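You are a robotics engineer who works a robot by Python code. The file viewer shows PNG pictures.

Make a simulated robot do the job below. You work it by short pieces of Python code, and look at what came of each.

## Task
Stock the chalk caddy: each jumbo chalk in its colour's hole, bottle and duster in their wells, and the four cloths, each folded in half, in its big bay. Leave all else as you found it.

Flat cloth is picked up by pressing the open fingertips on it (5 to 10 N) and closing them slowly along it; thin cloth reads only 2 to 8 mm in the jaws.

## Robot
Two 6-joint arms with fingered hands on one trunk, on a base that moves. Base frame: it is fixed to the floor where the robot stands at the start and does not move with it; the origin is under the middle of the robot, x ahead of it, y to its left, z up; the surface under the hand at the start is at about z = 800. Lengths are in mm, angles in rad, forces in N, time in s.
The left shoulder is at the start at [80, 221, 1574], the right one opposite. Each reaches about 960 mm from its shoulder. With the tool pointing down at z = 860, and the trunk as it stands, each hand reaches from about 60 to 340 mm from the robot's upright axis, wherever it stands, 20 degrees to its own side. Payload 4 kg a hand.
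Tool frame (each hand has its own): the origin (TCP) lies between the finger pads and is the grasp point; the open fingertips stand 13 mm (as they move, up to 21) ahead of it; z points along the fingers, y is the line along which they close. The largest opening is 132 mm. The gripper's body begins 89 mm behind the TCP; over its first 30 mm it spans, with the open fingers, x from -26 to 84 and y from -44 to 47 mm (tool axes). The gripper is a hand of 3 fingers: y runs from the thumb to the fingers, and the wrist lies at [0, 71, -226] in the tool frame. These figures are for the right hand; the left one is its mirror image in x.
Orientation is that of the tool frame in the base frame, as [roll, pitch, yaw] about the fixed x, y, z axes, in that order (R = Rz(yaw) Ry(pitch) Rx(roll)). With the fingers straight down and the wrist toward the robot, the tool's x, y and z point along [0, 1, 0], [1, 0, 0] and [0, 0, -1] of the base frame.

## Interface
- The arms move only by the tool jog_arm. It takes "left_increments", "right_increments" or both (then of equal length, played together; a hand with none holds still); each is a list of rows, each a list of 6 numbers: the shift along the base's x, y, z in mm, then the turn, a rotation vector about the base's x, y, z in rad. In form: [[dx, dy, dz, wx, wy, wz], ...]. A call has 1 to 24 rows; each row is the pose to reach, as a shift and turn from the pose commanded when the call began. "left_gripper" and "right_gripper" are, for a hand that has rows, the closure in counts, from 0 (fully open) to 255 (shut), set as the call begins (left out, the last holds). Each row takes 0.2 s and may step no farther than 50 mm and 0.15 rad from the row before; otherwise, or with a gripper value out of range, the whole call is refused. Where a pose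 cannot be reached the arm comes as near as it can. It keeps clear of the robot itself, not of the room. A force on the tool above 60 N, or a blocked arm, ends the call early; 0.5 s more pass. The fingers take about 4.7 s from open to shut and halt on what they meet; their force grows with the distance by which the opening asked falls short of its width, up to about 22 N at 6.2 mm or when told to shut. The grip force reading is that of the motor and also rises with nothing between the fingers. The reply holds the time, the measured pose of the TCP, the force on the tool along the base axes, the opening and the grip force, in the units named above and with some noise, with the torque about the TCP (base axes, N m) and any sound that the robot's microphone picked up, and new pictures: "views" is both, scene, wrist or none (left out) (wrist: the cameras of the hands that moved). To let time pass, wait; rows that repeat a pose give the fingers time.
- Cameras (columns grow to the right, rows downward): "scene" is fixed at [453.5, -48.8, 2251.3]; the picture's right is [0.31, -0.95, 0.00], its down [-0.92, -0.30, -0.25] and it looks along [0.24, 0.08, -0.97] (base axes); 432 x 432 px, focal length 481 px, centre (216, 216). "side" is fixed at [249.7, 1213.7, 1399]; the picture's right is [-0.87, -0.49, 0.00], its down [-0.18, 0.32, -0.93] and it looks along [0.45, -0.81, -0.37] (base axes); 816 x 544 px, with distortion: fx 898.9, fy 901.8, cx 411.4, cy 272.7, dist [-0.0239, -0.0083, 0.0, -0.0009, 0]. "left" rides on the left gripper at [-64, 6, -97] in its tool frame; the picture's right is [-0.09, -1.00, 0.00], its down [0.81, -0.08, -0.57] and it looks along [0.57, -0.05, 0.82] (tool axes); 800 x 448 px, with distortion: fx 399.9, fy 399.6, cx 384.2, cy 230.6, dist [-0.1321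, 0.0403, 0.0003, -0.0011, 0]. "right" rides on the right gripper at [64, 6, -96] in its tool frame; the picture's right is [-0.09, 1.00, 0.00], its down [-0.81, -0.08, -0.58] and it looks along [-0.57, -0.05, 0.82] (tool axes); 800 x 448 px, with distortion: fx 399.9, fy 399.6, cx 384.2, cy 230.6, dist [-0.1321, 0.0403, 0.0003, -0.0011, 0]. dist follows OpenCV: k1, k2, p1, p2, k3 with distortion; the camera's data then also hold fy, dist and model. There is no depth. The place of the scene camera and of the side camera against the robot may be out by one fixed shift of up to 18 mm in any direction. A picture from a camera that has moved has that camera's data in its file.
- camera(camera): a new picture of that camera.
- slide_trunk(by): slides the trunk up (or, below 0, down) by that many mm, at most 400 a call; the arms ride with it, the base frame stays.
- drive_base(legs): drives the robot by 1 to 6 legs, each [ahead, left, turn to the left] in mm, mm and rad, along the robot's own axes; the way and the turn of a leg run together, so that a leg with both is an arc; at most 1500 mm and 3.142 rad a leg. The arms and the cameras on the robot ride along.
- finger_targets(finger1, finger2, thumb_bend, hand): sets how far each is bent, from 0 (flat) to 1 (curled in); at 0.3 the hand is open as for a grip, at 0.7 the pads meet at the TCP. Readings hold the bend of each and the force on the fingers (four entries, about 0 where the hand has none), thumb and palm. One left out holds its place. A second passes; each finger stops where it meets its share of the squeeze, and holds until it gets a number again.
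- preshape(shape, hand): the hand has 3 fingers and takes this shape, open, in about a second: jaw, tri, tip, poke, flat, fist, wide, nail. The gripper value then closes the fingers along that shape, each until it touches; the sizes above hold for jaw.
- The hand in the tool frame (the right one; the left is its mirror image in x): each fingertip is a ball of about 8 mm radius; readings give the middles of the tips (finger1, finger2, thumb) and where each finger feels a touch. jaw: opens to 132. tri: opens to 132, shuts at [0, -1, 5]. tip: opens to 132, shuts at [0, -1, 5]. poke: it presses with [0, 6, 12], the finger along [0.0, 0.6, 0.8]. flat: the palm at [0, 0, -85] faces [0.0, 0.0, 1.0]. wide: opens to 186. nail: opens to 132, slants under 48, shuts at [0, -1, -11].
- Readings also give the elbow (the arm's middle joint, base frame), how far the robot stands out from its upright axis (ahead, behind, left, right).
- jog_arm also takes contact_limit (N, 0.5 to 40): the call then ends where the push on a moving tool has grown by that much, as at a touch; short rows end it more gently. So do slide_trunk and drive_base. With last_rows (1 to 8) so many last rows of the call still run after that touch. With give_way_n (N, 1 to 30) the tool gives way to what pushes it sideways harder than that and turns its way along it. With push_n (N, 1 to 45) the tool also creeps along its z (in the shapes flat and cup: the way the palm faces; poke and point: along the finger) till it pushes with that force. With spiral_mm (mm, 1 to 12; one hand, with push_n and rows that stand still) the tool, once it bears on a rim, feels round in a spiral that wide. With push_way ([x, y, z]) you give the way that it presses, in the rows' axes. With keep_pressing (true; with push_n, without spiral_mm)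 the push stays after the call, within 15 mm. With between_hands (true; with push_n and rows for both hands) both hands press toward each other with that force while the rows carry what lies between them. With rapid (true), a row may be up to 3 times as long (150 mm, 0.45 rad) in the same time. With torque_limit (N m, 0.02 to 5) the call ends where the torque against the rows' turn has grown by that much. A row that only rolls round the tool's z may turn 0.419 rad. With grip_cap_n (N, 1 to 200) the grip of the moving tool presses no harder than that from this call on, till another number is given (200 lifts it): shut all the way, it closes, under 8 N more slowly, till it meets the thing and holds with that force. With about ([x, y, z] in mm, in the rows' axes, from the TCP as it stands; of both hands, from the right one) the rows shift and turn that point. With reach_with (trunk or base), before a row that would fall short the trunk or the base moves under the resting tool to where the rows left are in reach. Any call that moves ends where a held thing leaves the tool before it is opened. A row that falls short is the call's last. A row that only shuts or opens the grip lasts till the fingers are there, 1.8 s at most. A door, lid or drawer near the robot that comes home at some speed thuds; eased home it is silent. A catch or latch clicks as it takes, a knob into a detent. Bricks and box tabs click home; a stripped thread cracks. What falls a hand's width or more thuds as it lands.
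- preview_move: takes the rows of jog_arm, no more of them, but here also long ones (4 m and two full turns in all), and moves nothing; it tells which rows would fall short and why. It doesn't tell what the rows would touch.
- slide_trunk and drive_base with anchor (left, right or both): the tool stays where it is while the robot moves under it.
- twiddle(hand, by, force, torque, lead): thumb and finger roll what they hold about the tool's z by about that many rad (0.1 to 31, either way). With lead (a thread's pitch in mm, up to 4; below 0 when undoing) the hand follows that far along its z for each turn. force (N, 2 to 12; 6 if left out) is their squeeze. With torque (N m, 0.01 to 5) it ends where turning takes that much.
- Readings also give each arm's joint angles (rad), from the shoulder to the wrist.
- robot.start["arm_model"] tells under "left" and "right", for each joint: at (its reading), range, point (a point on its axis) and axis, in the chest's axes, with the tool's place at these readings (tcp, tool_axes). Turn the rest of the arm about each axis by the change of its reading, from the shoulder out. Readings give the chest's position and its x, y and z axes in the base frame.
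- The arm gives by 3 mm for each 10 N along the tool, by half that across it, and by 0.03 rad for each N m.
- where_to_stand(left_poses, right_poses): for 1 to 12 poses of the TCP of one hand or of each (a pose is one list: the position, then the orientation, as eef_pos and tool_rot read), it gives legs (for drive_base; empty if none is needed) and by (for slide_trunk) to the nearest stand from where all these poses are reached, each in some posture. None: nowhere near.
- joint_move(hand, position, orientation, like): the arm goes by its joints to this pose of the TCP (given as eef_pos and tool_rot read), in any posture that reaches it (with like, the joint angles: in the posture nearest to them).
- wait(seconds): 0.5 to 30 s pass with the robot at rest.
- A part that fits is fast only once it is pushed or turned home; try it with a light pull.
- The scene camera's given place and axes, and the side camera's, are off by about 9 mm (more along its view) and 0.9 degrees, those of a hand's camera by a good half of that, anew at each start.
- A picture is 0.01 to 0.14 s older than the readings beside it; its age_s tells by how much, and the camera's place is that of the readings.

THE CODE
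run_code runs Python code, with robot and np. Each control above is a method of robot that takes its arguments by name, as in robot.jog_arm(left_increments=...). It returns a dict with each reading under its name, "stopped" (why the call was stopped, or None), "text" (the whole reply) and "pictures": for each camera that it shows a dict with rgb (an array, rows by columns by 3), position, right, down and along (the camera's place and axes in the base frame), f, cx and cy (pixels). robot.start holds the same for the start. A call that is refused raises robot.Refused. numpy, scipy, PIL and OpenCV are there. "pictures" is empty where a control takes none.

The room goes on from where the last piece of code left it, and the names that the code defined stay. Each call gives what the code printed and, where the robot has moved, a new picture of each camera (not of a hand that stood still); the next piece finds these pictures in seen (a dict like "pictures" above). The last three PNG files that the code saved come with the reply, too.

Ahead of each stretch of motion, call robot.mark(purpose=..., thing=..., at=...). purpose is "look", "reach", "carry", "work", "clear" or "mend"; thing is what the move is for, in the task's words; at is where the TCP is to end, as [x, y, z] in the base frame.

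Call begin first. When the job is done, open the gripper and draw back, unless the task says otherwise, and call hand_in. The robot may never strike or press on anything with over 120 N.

Request:
begin()

```text
The code runs in /workdir/runs/start0.
time_s: 0.0
left_eef_pos: [586.1, 345.9, 954.5]
left_tool_rot: [-3.14, 0.0, 1.571]
left_force: [0.0, 0.0, 0.0]
left_ft_torque: [0.0, 0.0, 0.0]
left_opening: 131.9
left_grip_force: 0.1
left_shape: jaw
left_bend: [0.3, 0.3, 0.3]
left_finger forces: [0.0, 0.0, 0.0, 0.0, 0.0, 0.0]
left_fingertips: [[-12.7, 73.7, 5.6], [12.0, 73.5, 5.2], [-1.0, -75.0, 4.0]]
left_joint angles: [0.215, 0.677, 0.0, 0.639, -0.15, -1.997, -0.229]
left_elbow: [339.0, 277.0, 1305.0]
right_eef_pos: [624.0, -236.8, 983.7]
right_tool_rot: [-3.14, 0.0, 1.571]
right_force: [0.0, 0.0, 0.0]
right_ft_torque: [0.0, 0.0, 0.0]
right_opening: 131.9
right_grip_force: 0.1
right_shape: jaw
right_bend: [0.3, 0.3, 0.3]
right_finger forces: [0.0, 0.0, 0.1, 0.0, 0.1, 0.1]
right_fingertips: [[11.6, 73.9, 4.9], [-11.7, 74.1, 5.2], [-0.6, -75.2, 4.2]]
right_joint angles: [0.026, 0.768, 0.0, 0.562, -0.019, -2.026, -0.03]
right_elbow: [368.0, -228.0, 1330.0]
trunk travel left (down, up): [-826.0, 14.0]
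robot x, y, heading: [0.1, 0.1, 0.0]
stands out: [750.0, 290.0, 390.0, 290.0]
chest position: [5.7, 0.5, 1573.5]
chest axes: [[1.0, 0.0, -0.0037], [0.0, 1.0, -0.0003], [0.0037, 0.0003, 1.0]]
at 0 s; pictures: scene, right, left, side
```

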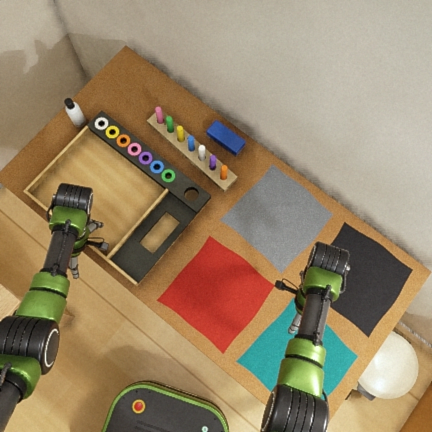

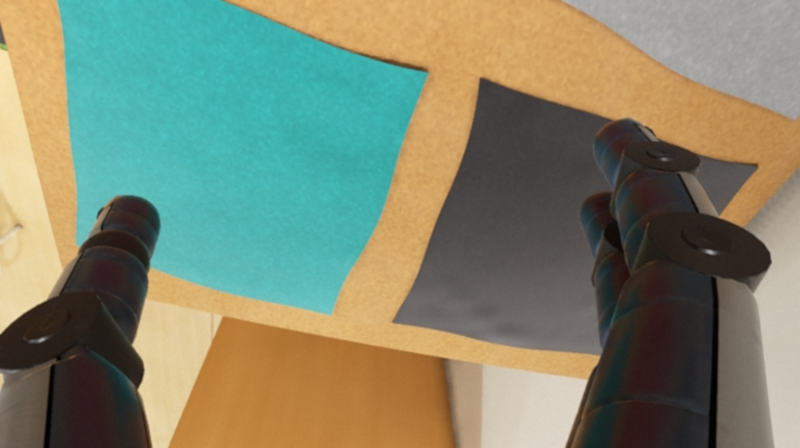

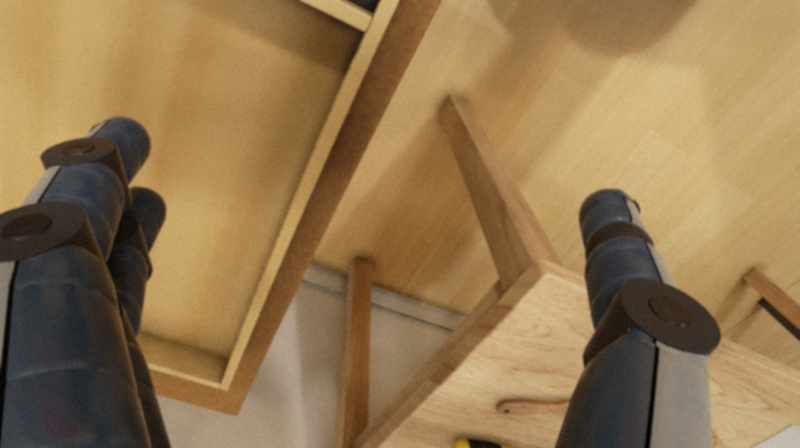

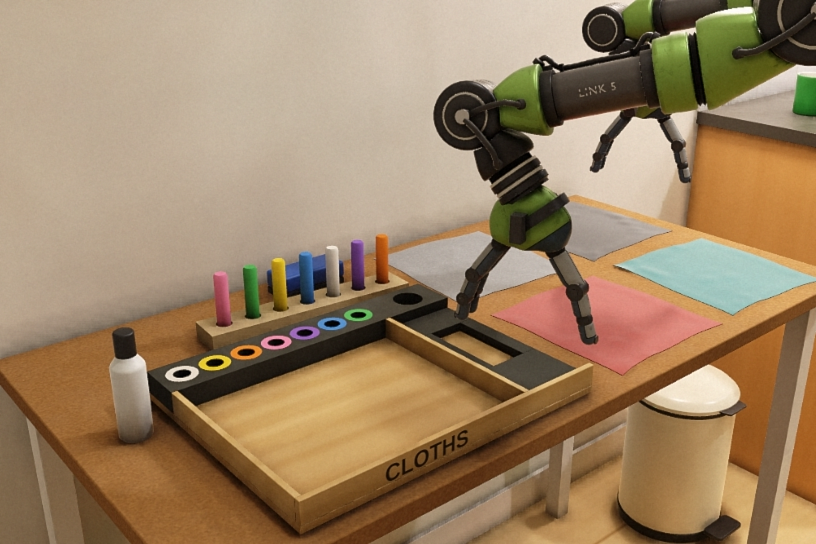

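```python
import cv2, json
from PIL import Image
print(robot.start.keys())
for k,p in robot.start['pictures'].items():
    print(k,{a:b for a,b in p.items() if a!='rgb'})
print(robot.start['arm_model'])
def save(name,rgb,scale=1,box=None):
    im=Image.fromarray(np.asarray(rgb).astype(np.uint8))
    if box: im=im.crop(box)
    if scale!=1: im=im.resize((int(im.width*scale),int(im.height*scale)),Image.BICUBIC)
    im.save(name)
P0=robot.start['pictures']
save('scene.png',P0['scene']['rgb'],3)
save('side.png',P0['side']['rgb'],2)
print([m for m in dir(robot) if not m.startswith('_')])
```

```text
dict_keys(['stopped', 'text', 'time_s', 'left_eef_pos', 'left_tool_rot', 'left_force', 'left_ft_torque', 'left_opening', 'left_grip_force', 'left_shape', 'left_bend', 'left_finger forces', 'left_fingertips', 'left_joint angles', 'left_elbow', 'right_eef_pos', 'right_tool_rot', 'right_force', 'right_ft_torque', 'right_opening', 'right_grip_force', 'right_shape', 'right_bend', 'right_finger forces', 'right_fingertips', 'right_joint angles', 'right_elbow', 'trunk travel left (down, up)', 'robot x, y, heading', 'stands out', 'chest position', 'chest axes', 'pictures', 'arm_model'])
scene {'position': array([ 453.5,  -48.8, 2251.3]), 'right': array([ 0.3114, -0.9503,  0.    ]), 'down': array([-0.92  , -0.3015, -0.2504]), 'along': array([ 0.2379,  0.078 , -0.9681]), 'f': 480.6, 'cx': 216.0, 'cy': 216.0, 'age_s': 0.056}
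right {'position': array([ 629.5, -173. , 1080.4]), 'right': array([ 0.9957, -0.0922, -0.0015]), 'down': array([-0.0746, -0.8139,  0.5763]), 'along': array([-0.0543, -0.5737, -0.8173]), 'f': 399.9, 'cx': 384.2, 'cy': 230.6, 'fy': 399.6, 'dist': array([-0.1321,  0.0403,  0.0003, -0.0011,  0.    ]), 'model': 'radial', 'age_s': 0.053}
left {'position': array([ 592.5,  281.1, 1050.7]), 'right': array([-0.9957, -0.0927,  0.0013]), 'down': array([-0.0751,  0.8153,  0.574 ]), 'along': array([-0.0543,  0.5715, -0.8189]), 'f': 399.9, 'cx': 384.2, 'cy': 230.6, 'fy': 399.6, 'dist': array([-0.1321,  0.0403,  0.0003, -0.0011,  0.    ]), 'model': 'radial', 'age_s': 0.031}
side {'position': array([ 249.7, 1213.7, 1399. ]), 'right': array([-0.8731, -0.4875,  0.    ]), 'down': array([-0.1794,  0.3212, -0.9299]), 'along': array([ 0.4533, -0.8119, -0.3679]), 'f': 898.9, 'cx': 411.4, 'cy': 272.7, 'fy': 901.8, 'dist': array([-0.0239, -0.0083,  0.    , -0.0009,  0.    ]), 'model': 'radial', 'age_s': 0.052}
{'left': {'at': [0.21468, 0.67754, 0.0, 0.63949, -0.15027, -1.99718, -0.22881], 'range': [[-1.8675, 1.8675], [-1.15192, 2.16421], [0.0, 0.0], [0.03491, 2.56563], [-2.86234, 2.86234], [-2.00713, 2.00713], [-3.00197, 3.00197]], 'point': [[73.9, 220.3, 104.1], [74.3, 220.4, 0.5], [143.5, 235.4, -86.9], [333.8, 276.8, -266.9], [428.2, 297.4, -330.8], [648.4, 345.3, -388.3], [603.7, 345.3, -442.2]], 'axis': [[-0.0037, -0.0003, 1.0], [0.213, -0.9771, 0.0005], [0.0, 0.0, 0.0], [0.213, -0.9771, 0.0005], [-0.9467, -0.2063, 0.2475], [0.1744, -0.974, -0.1445], [0.6381, 0.0, 0.7699]], 'slides': [False, False, False, False, False, False, False], 'tcp': [579.1, 345.3, -614.4], 'tool_axes': [[0.0002, 1.0, -0.0002], [1.0, -0.0002, 0.0061], [0.0061, -0.0002, -1.0]]}, 'right': {'at': [0.02653, 0.76812, 0.0,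 0.56165, -0.01937, -2.02563, -0.02897], 'range': [[-1.8675, 1.8675], [-1.15192, 2.16421], [0.0, 0.0], [0.03491, 2.56563], [-2.86234, 2.86234], [-2.00713, 2.00713], [-3.00197, 3.00197]], 'point': [[73.9, -221.3, 104.0], [74.3, -221.3, 0.3], [152.7, -223.4, -80.3], [362.9, -228.9, -241.9], [460.3, -231.4, -304.5], [686.3, -237.4, -359.2], [641.6, -237.4, -413.1]], 'axis': [[0.0037, 0.0003, -1.0], [-0.0265, -0.9996, -0.0004], [0.0, 0.0, 0.0], [-0.0265, -0.9996, -0.0004], [0.9716, -0.0256, -0.2352], [-0.0219, -0.9996, 0.0185], [-0.6384, -0.0002, -0.7697]], 'slides': [False, False, False, False, False, False, False], 'tcp': [616.8, -237.4, -585.2], 'tool_axes': [[-0.0004, 1.0, 0.0], [1.0, 0.0004, 0.0057], [0.0057, 0.0, -1.0]]}}
['Refused', 'start']
at 0 s; pictures: scene.png, side.png
```

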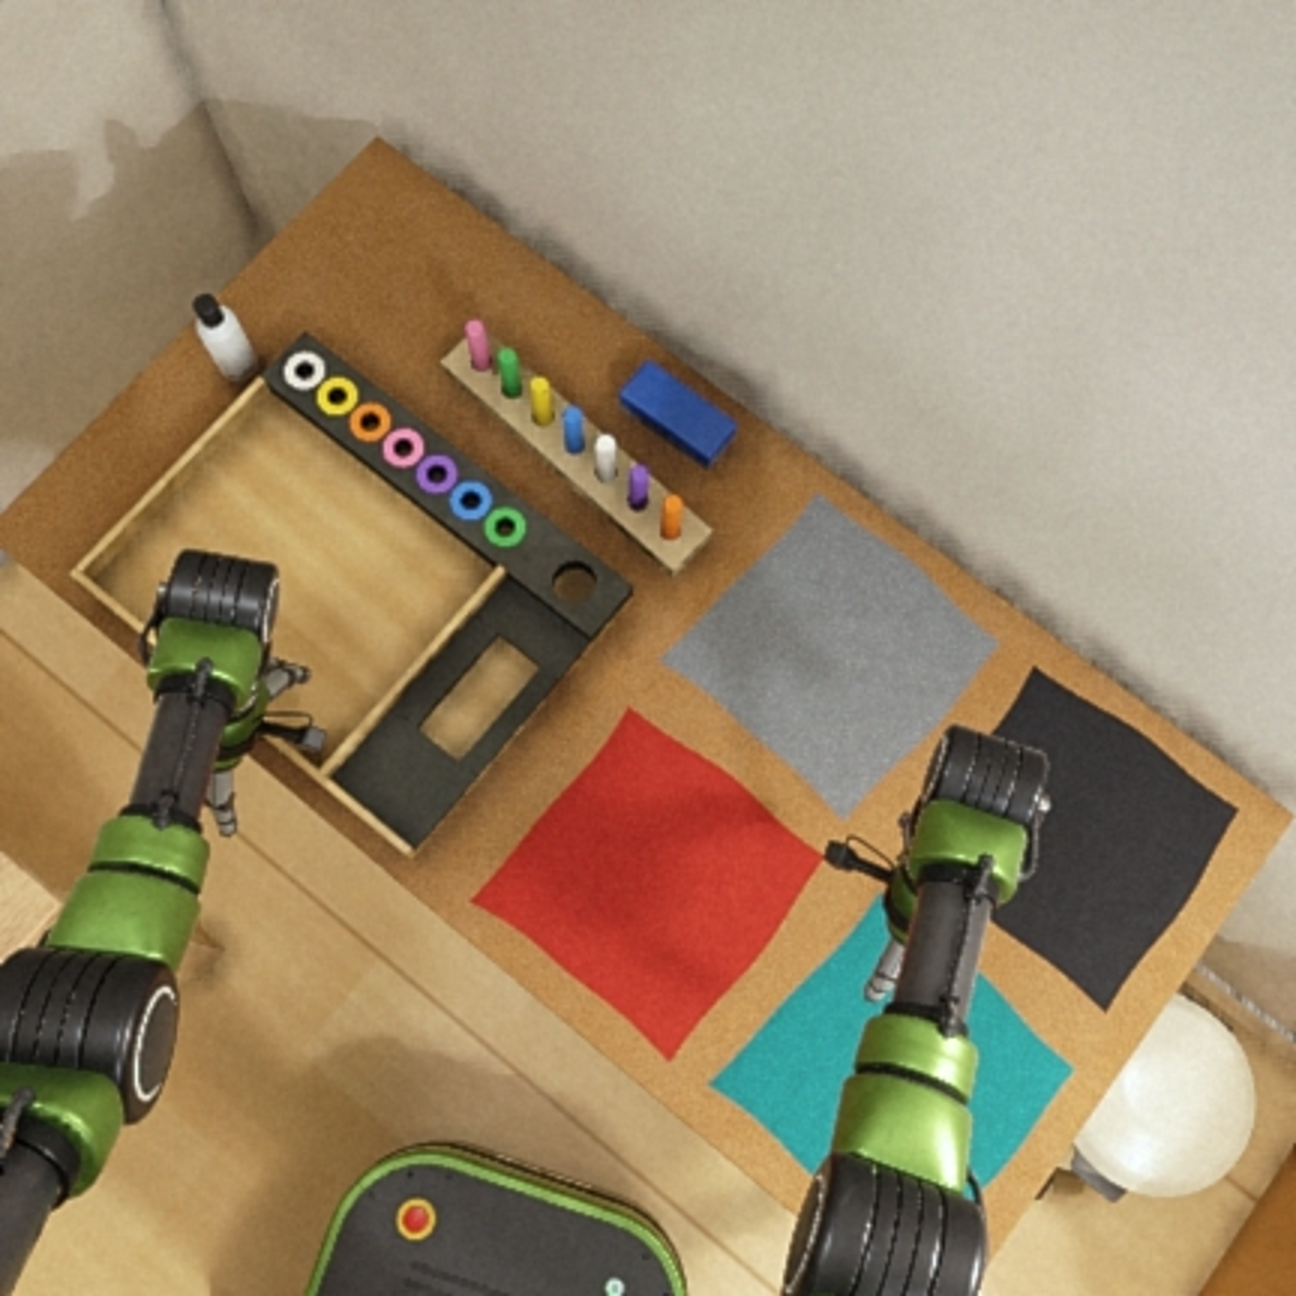

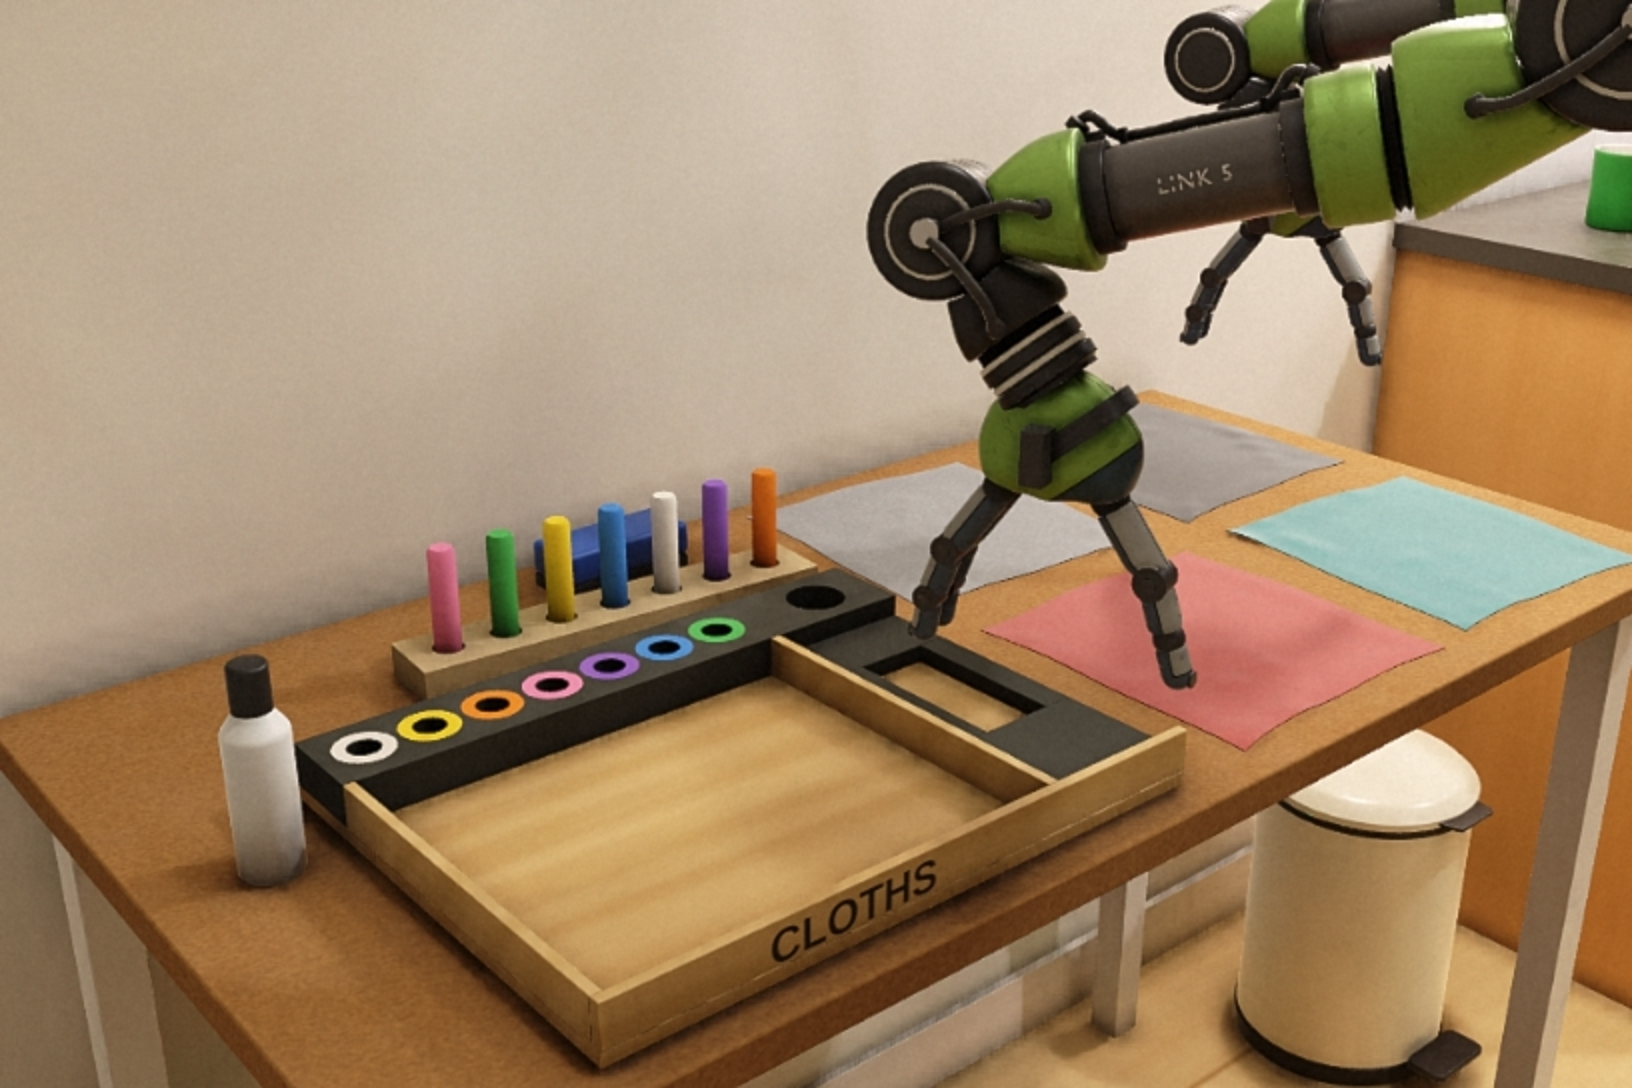

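```python
from scipy.spatial.transform import Rotation as Rot
from scipy.optimize import least_squares
np.set_printoptions(precision=1,suppress=True,linewidth=160)
def camR(c): 
    M=np.array([c['right'],c['down'],c['along']],float)
    u,s,vt=np.linalg.svd(M); return u@vt
def Kd(c):
    K=np.array([[c['f'],0,c['cx']],[0,c.get('fy',c['f']),c['cy']],[0,0,1.]])
    d=np.array(c.get('dist',np.zeros(5)),float); return K,d
def ray(c,uv):
    K,d=Kd(c)
    p=cv2.undistortPointsIter(np.array([[uv]],float),K,d,None,None,(cv2.TERM_CRITERIA_COUNT|cv2.TERM_CRITERIA_EPS,100,1e-9))[0,0]
    v=camR(c).T@np.array([p[0],p[1],1]); return v/np.linalg.norm(v)
def onz(c,uv,z):
    v=ray(c,uv);o=np.array(c['position'],float); return o+v*(z-o[2])/v[2]
def proj(c,X):
    X=np.atleast_2d(np.array(X,float));K,d=Kd(c)
    Y=(X-np.array(c['position']))@camR(c).T
    return cv2.projectPoints(Y.reshape(-1,1,3),np.zeros(3),np.zeros(3),K,d)[0].reshape(-1,2)
def tri(obs):
    A=np.zeros((3,3));b=np.zeros(3)
    for c,uv in obs:
        v=ray(c,uv);M=np.eye(3)-np.outer(v,v);A+=M;b+=M@np.array(c['position'])
    X=np.linalg.solve(A,b)
    return X,[np.round(proj(c,X)[0]-np.array(uv),1) for c,uv in obs]
def avg(cam,n=6):
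    ims=[]
    for i in range(n):
        r=robot.camera(camera=cam);p=r['pictures'][cam];ims.append(p['rgb'].astype(float))
    p=dict(p);p['rgb']=np.mean(ims,0);return p
SC0=avg('scene',10);SD0=avg('side',10)
def crop(name,c,box,s,grid=10):
    im=Image.fromarray(np.clip(c['rgb'],0,255).astype(np.uint8)).crop(box)
    im=np.array(im.resize((int(im.width*s),int(im.height*s)),Image.BICUBIC))
    if grid:
        for x in range((box[0]//grid+1)*grid,box[2],grid):
            X=int((x-box[0]+.5)*s);cv2.line(im,(X,0),(X,8),(255,255,255),1);cv2.putText(im,str(x),(X-12,20),0,.38,(255,255,0),1)
        for y in range((box[1]//grid+1)*grid,box[3],grid):
            Y=int((y-box[1]+.5)*s);cv2.line(im,(0,Y),(8,Y),(255,255,255),1);cv2.putText(im,str(y),(10,Y+4),0,.38,(255,255,0),1)
    Image.fromarray(im).save(name)
crop('a.png',SC0,(50,80,260,290),6)
crop('b.png',SD0,(90,210,470,460),4,20)
s3=lambda u,v:((u+.5)/3-.5,(v+.5)/3-.5)
s2=lambda u,v:((u+.5)/2-.5,(v+.5)/2-.5)
pairs={'white':((304,370),(364,747)),'yellow':((338,396),(430,725)),'orange':((370,421),(492,704)),'pink':((403,447),(552,684)),'purple':((437,473),(609,665)),'blue':((471,499),(664,647)),'green':((505,526),(717,629)),'bwell':((574,581),(815,597)),
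'cad_fl':((72,574),(600,1003)),'cad_fr':((412,855),(1186,731)),'red_a':((472,901),(1246,750)),'red_b':((630,709),(982,631)),'red_c':((826,858),(1186,550)),'red_d':((670,1060),(1444,649)),'teal_a':((710,1083),(1466,630)),'teal_c':((1073,1070),(1401,477)),'blk':((1106,1010),(1343,462)),'grey':((998,642),(959,462)),'tab':((1293,818),(1152,390)),'tab2':((378,138),(-5,722)),
'pinktop':((475,326),(440,547)),'orangetop':((673,501),(764,471)),'cap':((205,302),(247,662))}
for k,(a,b) in pairs.items():
    X,e=tri([(SC0,s3(*a)),(SD0,s2(*b))]);print(k,X,e)
```

```text
white [967.1 496.7 879.1] [array([-0.3, -1.4]), array([3.4, 1.5])]
yellow [951.7 453.1 878.2] [array([-0.3, -1.6]), array([3.7, 1.6])]
orange [935.9 411.6 878.7] [array([-0.3, -1.6]), array([3.6, 1.5])]
pink [919.8 369.3 878.7] [array([-0.3, -1.7]), array([3.6, 1.5])]
purple [904.4 326.6 878.3] [array([-0.2, -1.7]), array([3.7, 1.5])]
blue [888.7 284.  878.1] [array([-0.2, -1.7]), array([3.5, 1.3])]
green [872.3 241.6 878.5] [array([-0.2, -1.8]), array([3.5, 1.3])]
bwell [840.1 157.  877.9] [array([-0.1, -2. ]), array([3.9, 1.3])]
cad_fl [689.8 635.5 877.6] [array([-0.2, -1.6]), array([4.8, 1.7])]
cad_fr [536.3 215.6 871.9] [array([ 0.3, -2.5]), array([5.6, 1.2])]
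red_a [514.2 151.4 834.5] [array([ 0.3, -2.2]), array([4.9, 0.9])]
red_b [743.8  66.4 836. ] [array([ 0. , -2.6]), array([4.9, 1.4])]
red_c [ 661.  -163.   838.9] [array([ 0.1, -2.4]), array([4.1, 0.8])]
red_d [432.2 -77.6 834.3] [array([ 0.3, -2.1]), array([4. , 0.5])]
teal_a [ 424.2 -119.8  835. ] [array([ 0.3, -2.1]), array([4. , 0.4])]
teal_c [ 543.3 -440.   839.5] [array([ 0.2, -2.7]), array([4. , 0.5])]
blk [ 604.2 -457.   839.1] [array([ 0.1, -1.9]), array([2.8, 0.4])]
grey [ 922.2 -266.7  841.9] [array([-0. , -1.8]), array([2.8, 0.8])]
tab [ 841.1 -586.9  841.4] [array([-0. , -2.5]), array([3.3, 0.7])]
tab2 [1268.7  537.5  838.8] [array([-0.3, -1. ]), array([2.3, 1.1])]
pinktop [1043.7  328.9  937.2] [array([-0.3, -1.6]), array([3.1, 1.5])]
orangetop [928.6  82.9 937.9] [array([-0.2, -1.7]), array([2.9, 1.1])]
cap [968.9 578.6 970.2] [array([-0.3, -0.9]), array([2.3, 1.1])]
at 0 s; pictures: a.png, b.png
```

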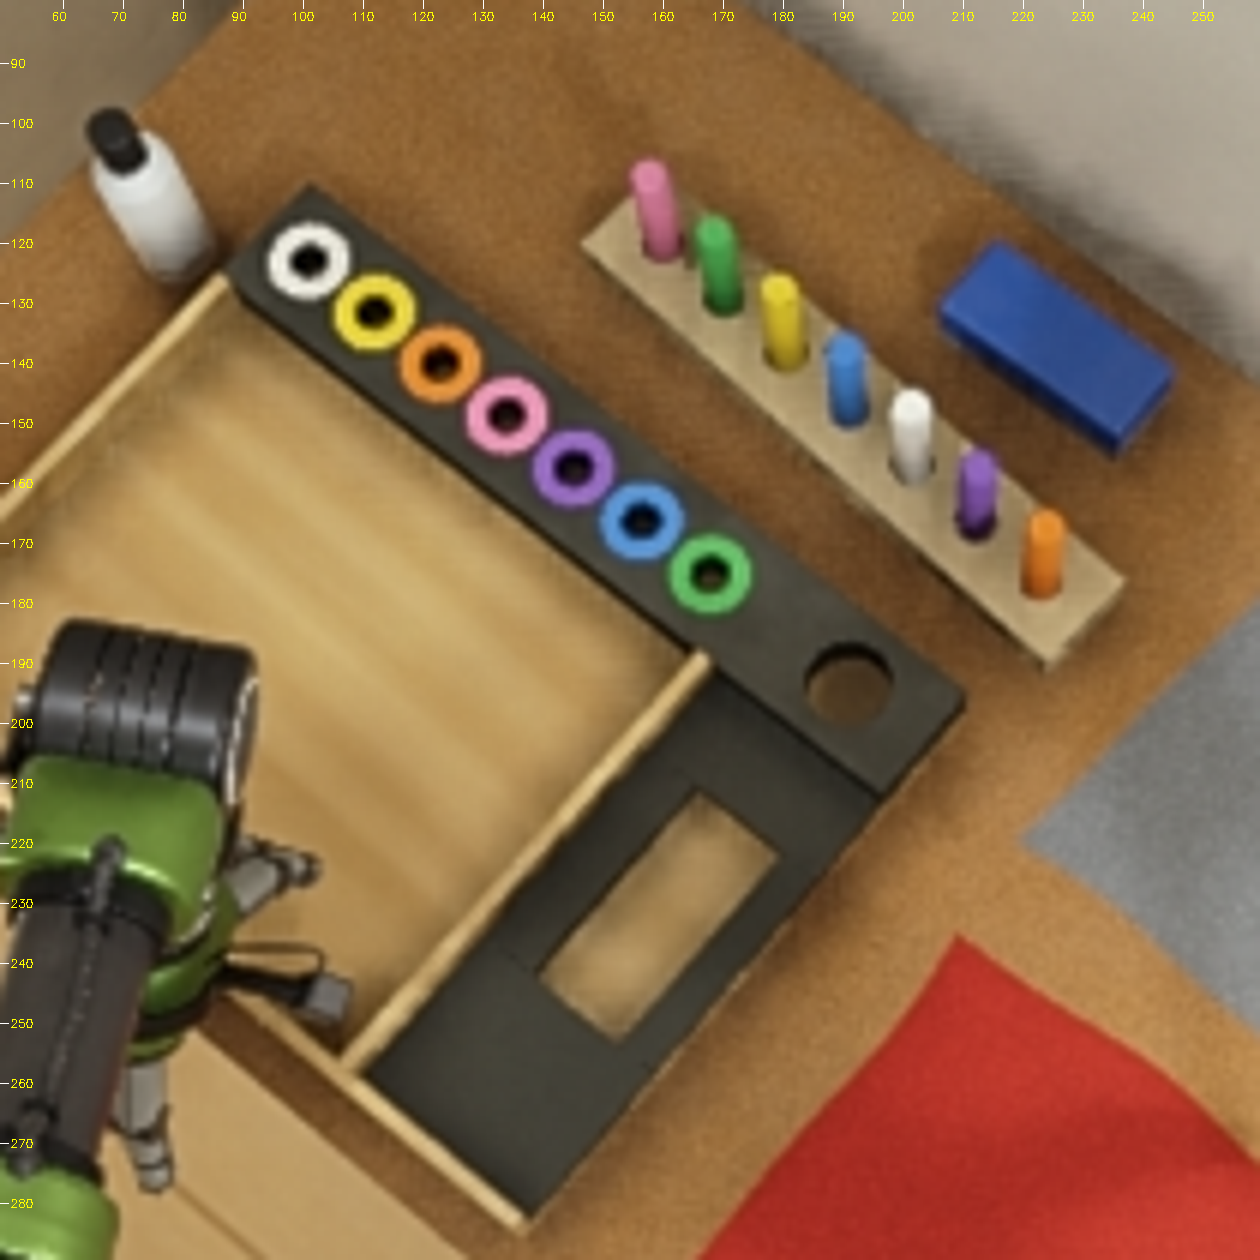

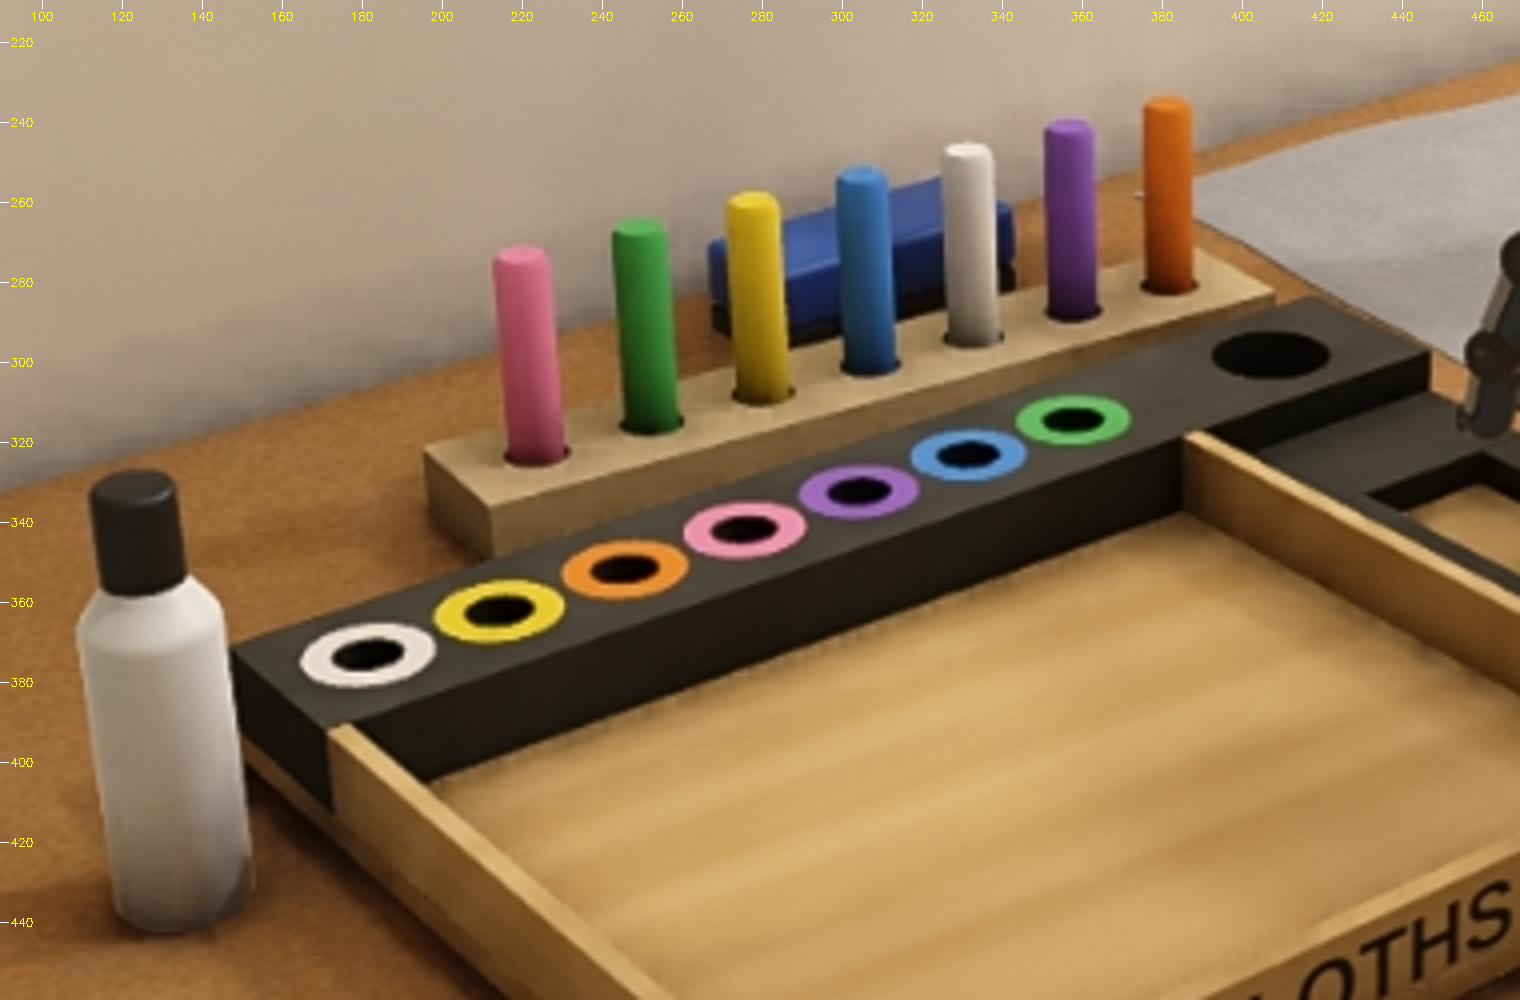

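```python
L0=avg('left',5);R0=avg('right',5)
crop('a.png',SD0,(440,130,816,400),4,20)
crop('b.png',SC0,(140,150,432,420),5,10)
crop('c.png',R0,(0,0,800,448),2,50)
print(robot.camera(camera='left').keys())
```

```text
dict_keys(['stopped', 'text', 'taken', 'pictures'])
at 0 s; pictures: a.png, b.png, c.png
```

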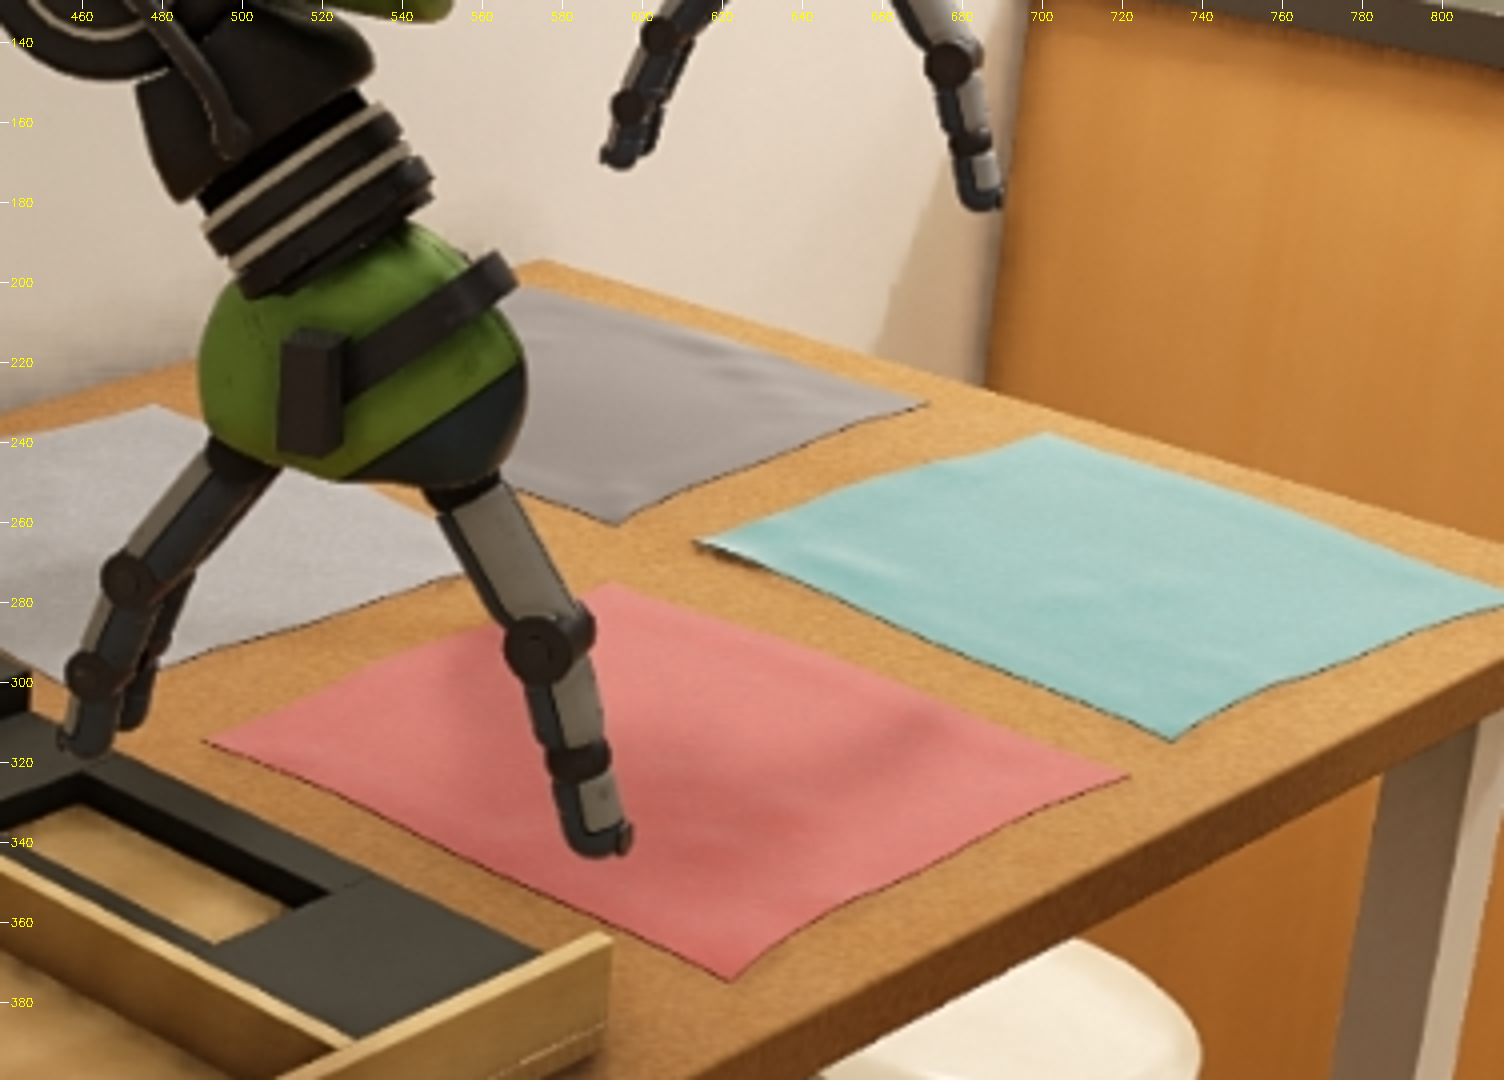

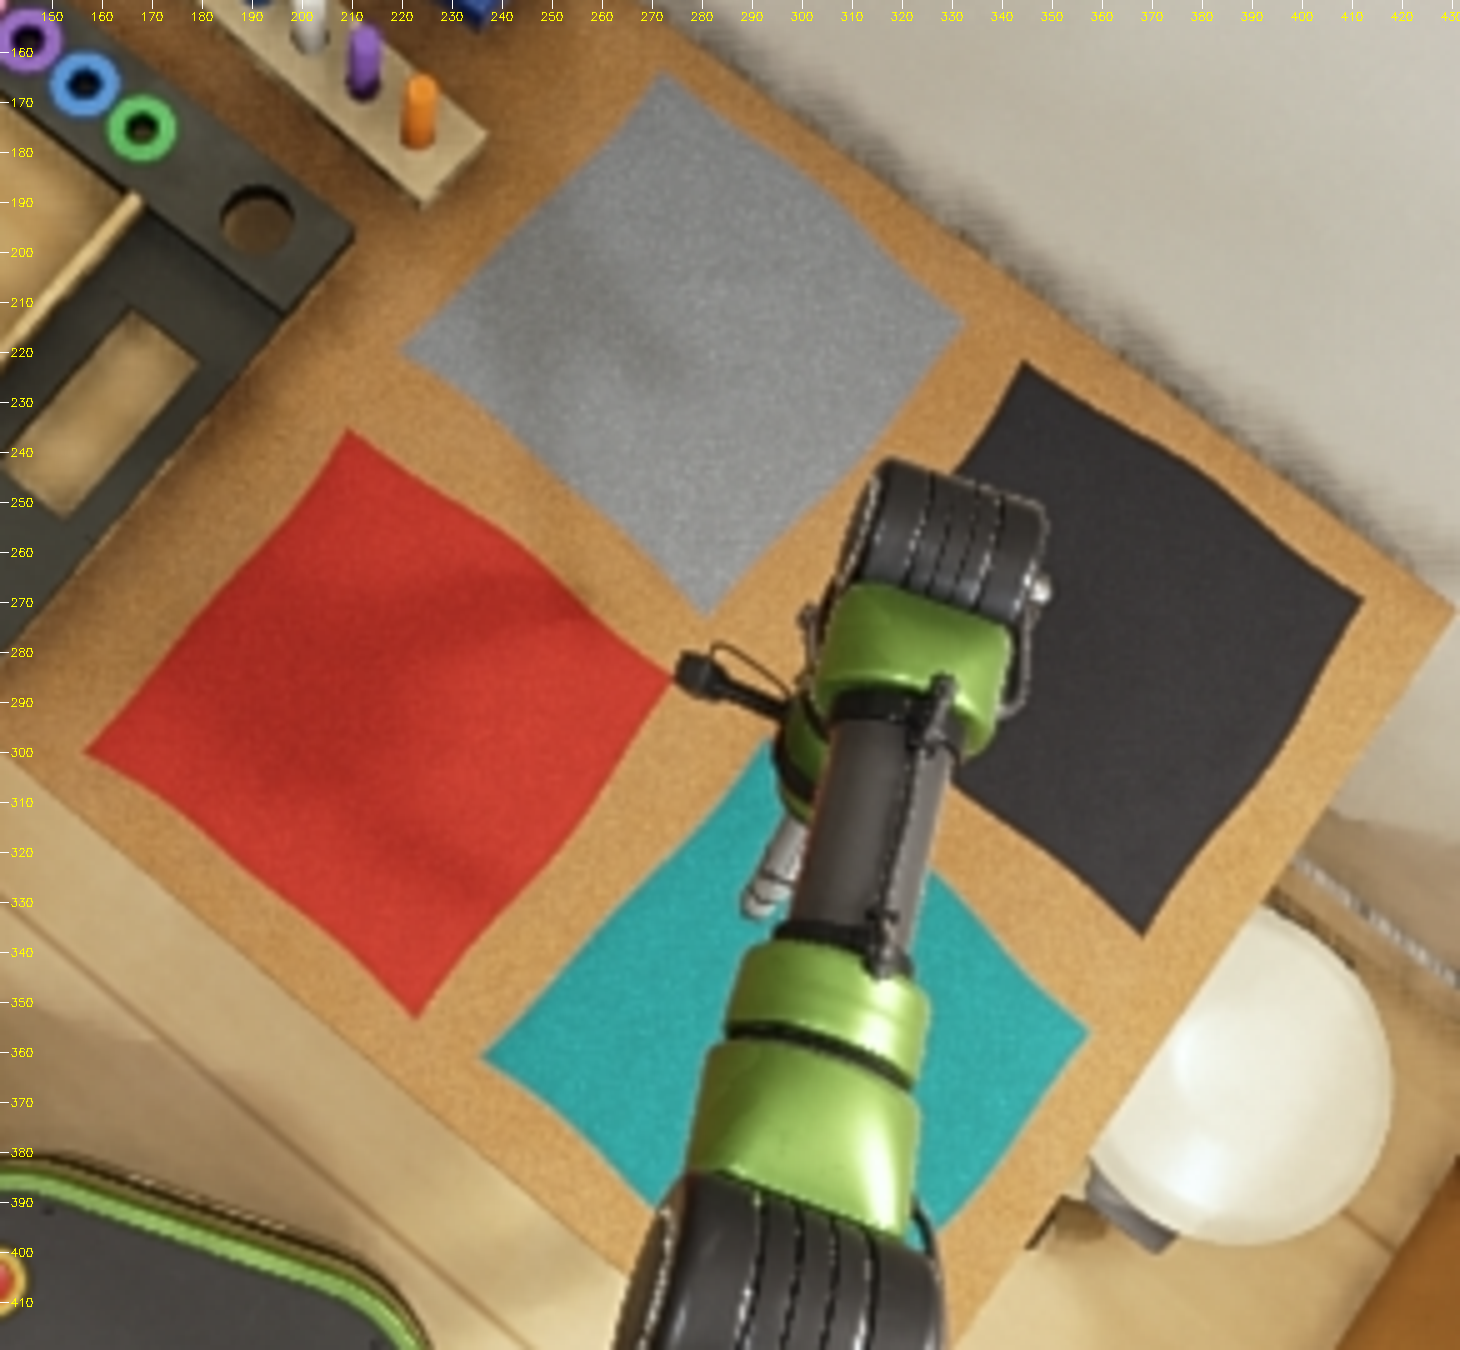

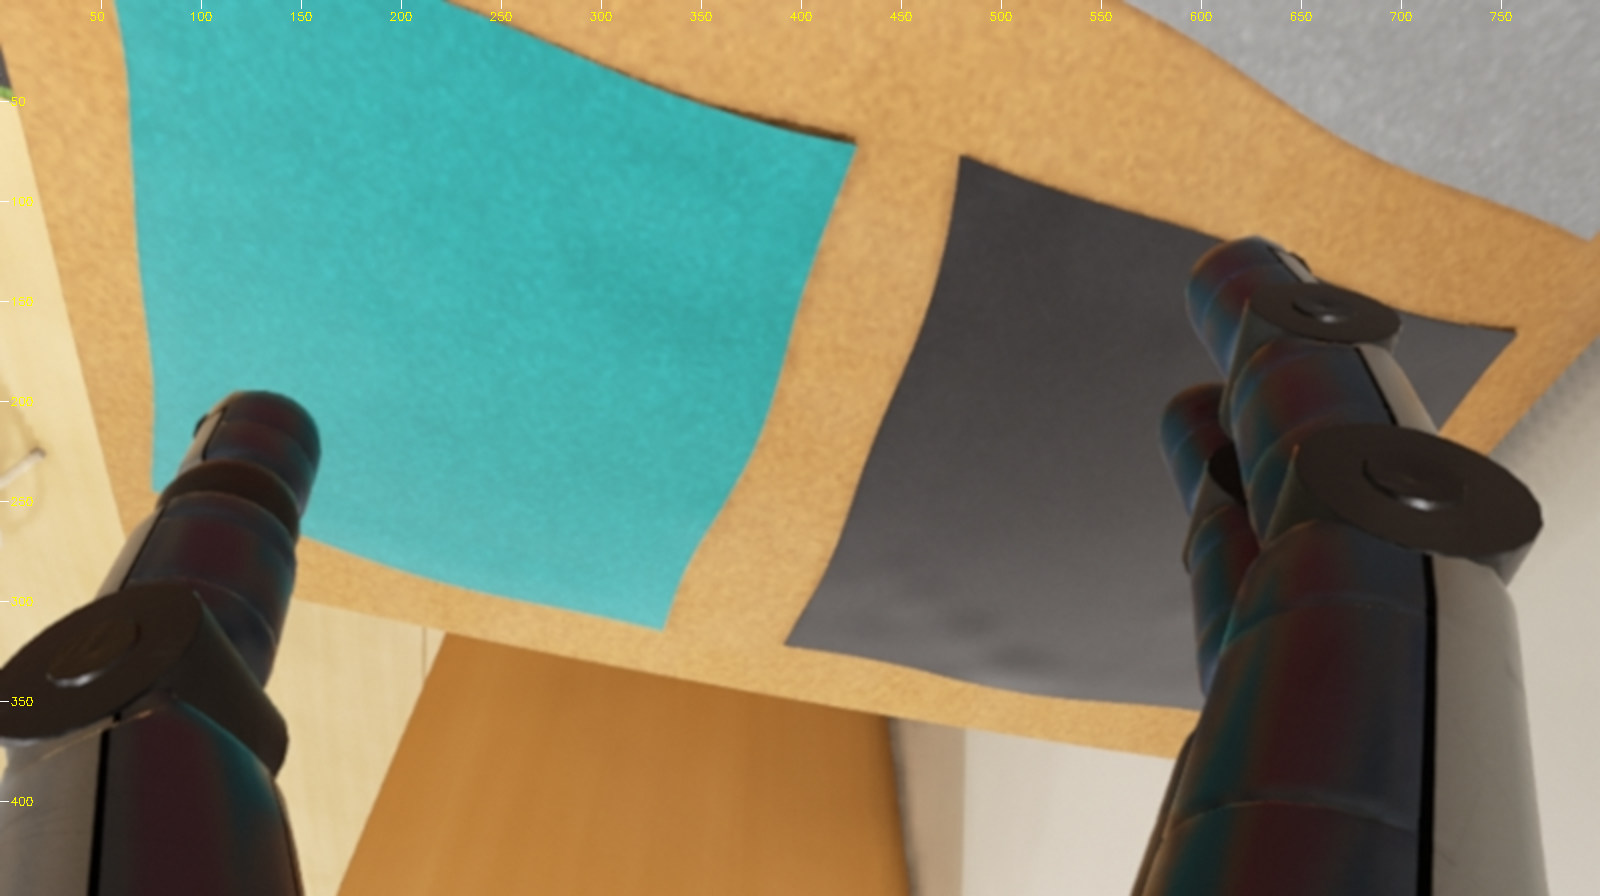

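```python
crop('a.png',L0,(0,0,800,448),2,50)
def Rof(rpy): return Rot.from_euler('xyz',rpy).as_matrix()
def tips(st,h):
    R=Rof(st[h+'_tool_rot']);return np.array(st[h+'_eef_pos'])+np.array(st[h+'_fingertips'])@R.T
S=robot.start
for h,c in (('left',L0),('right',R0)):
    T=tips(S,h);print(h,T,'\n own',proj(c,T),'\n side',proj(SD0,T),'\n scene',proj(SC0,T))
crop('b.png',SD0,(130,380,620,544),3,20)
crop('c.png',SC0,(0,150,160,300),8,10)
```

```text
left [[659.8 333.2 948.8]
 [659.6 357.9 949.2]
 [511.1 344.9 950.6]] 
 own [[134.9 157.8]
 [153.9 228.5]
 [617.3 232.7]] 
 side [[471.4 325.3]
 [462.3 332.9]
 [588.6 355.5]] 
 scene [[108.8 223.6]
 [100.5 220.9]
 [ 84.7 272.8]]
right [[ 697.9 -225.2  978.7]
 [ 698.1 -248.5  978.4]
 [ 548.8 -237.4  979.6]] 
 own [[636.2 157.4]
 [618.2 223. ]
 [153.8 231.8]] 
 side [[593.7 183.2]
 [598.  180.1]
 [683.8 193.2]] 
 scene [[307.8 271.3]
 [316.2 274. ]
 [297.  327.5]]
at 0 s; pictures: a.png, b.png, c.png
```

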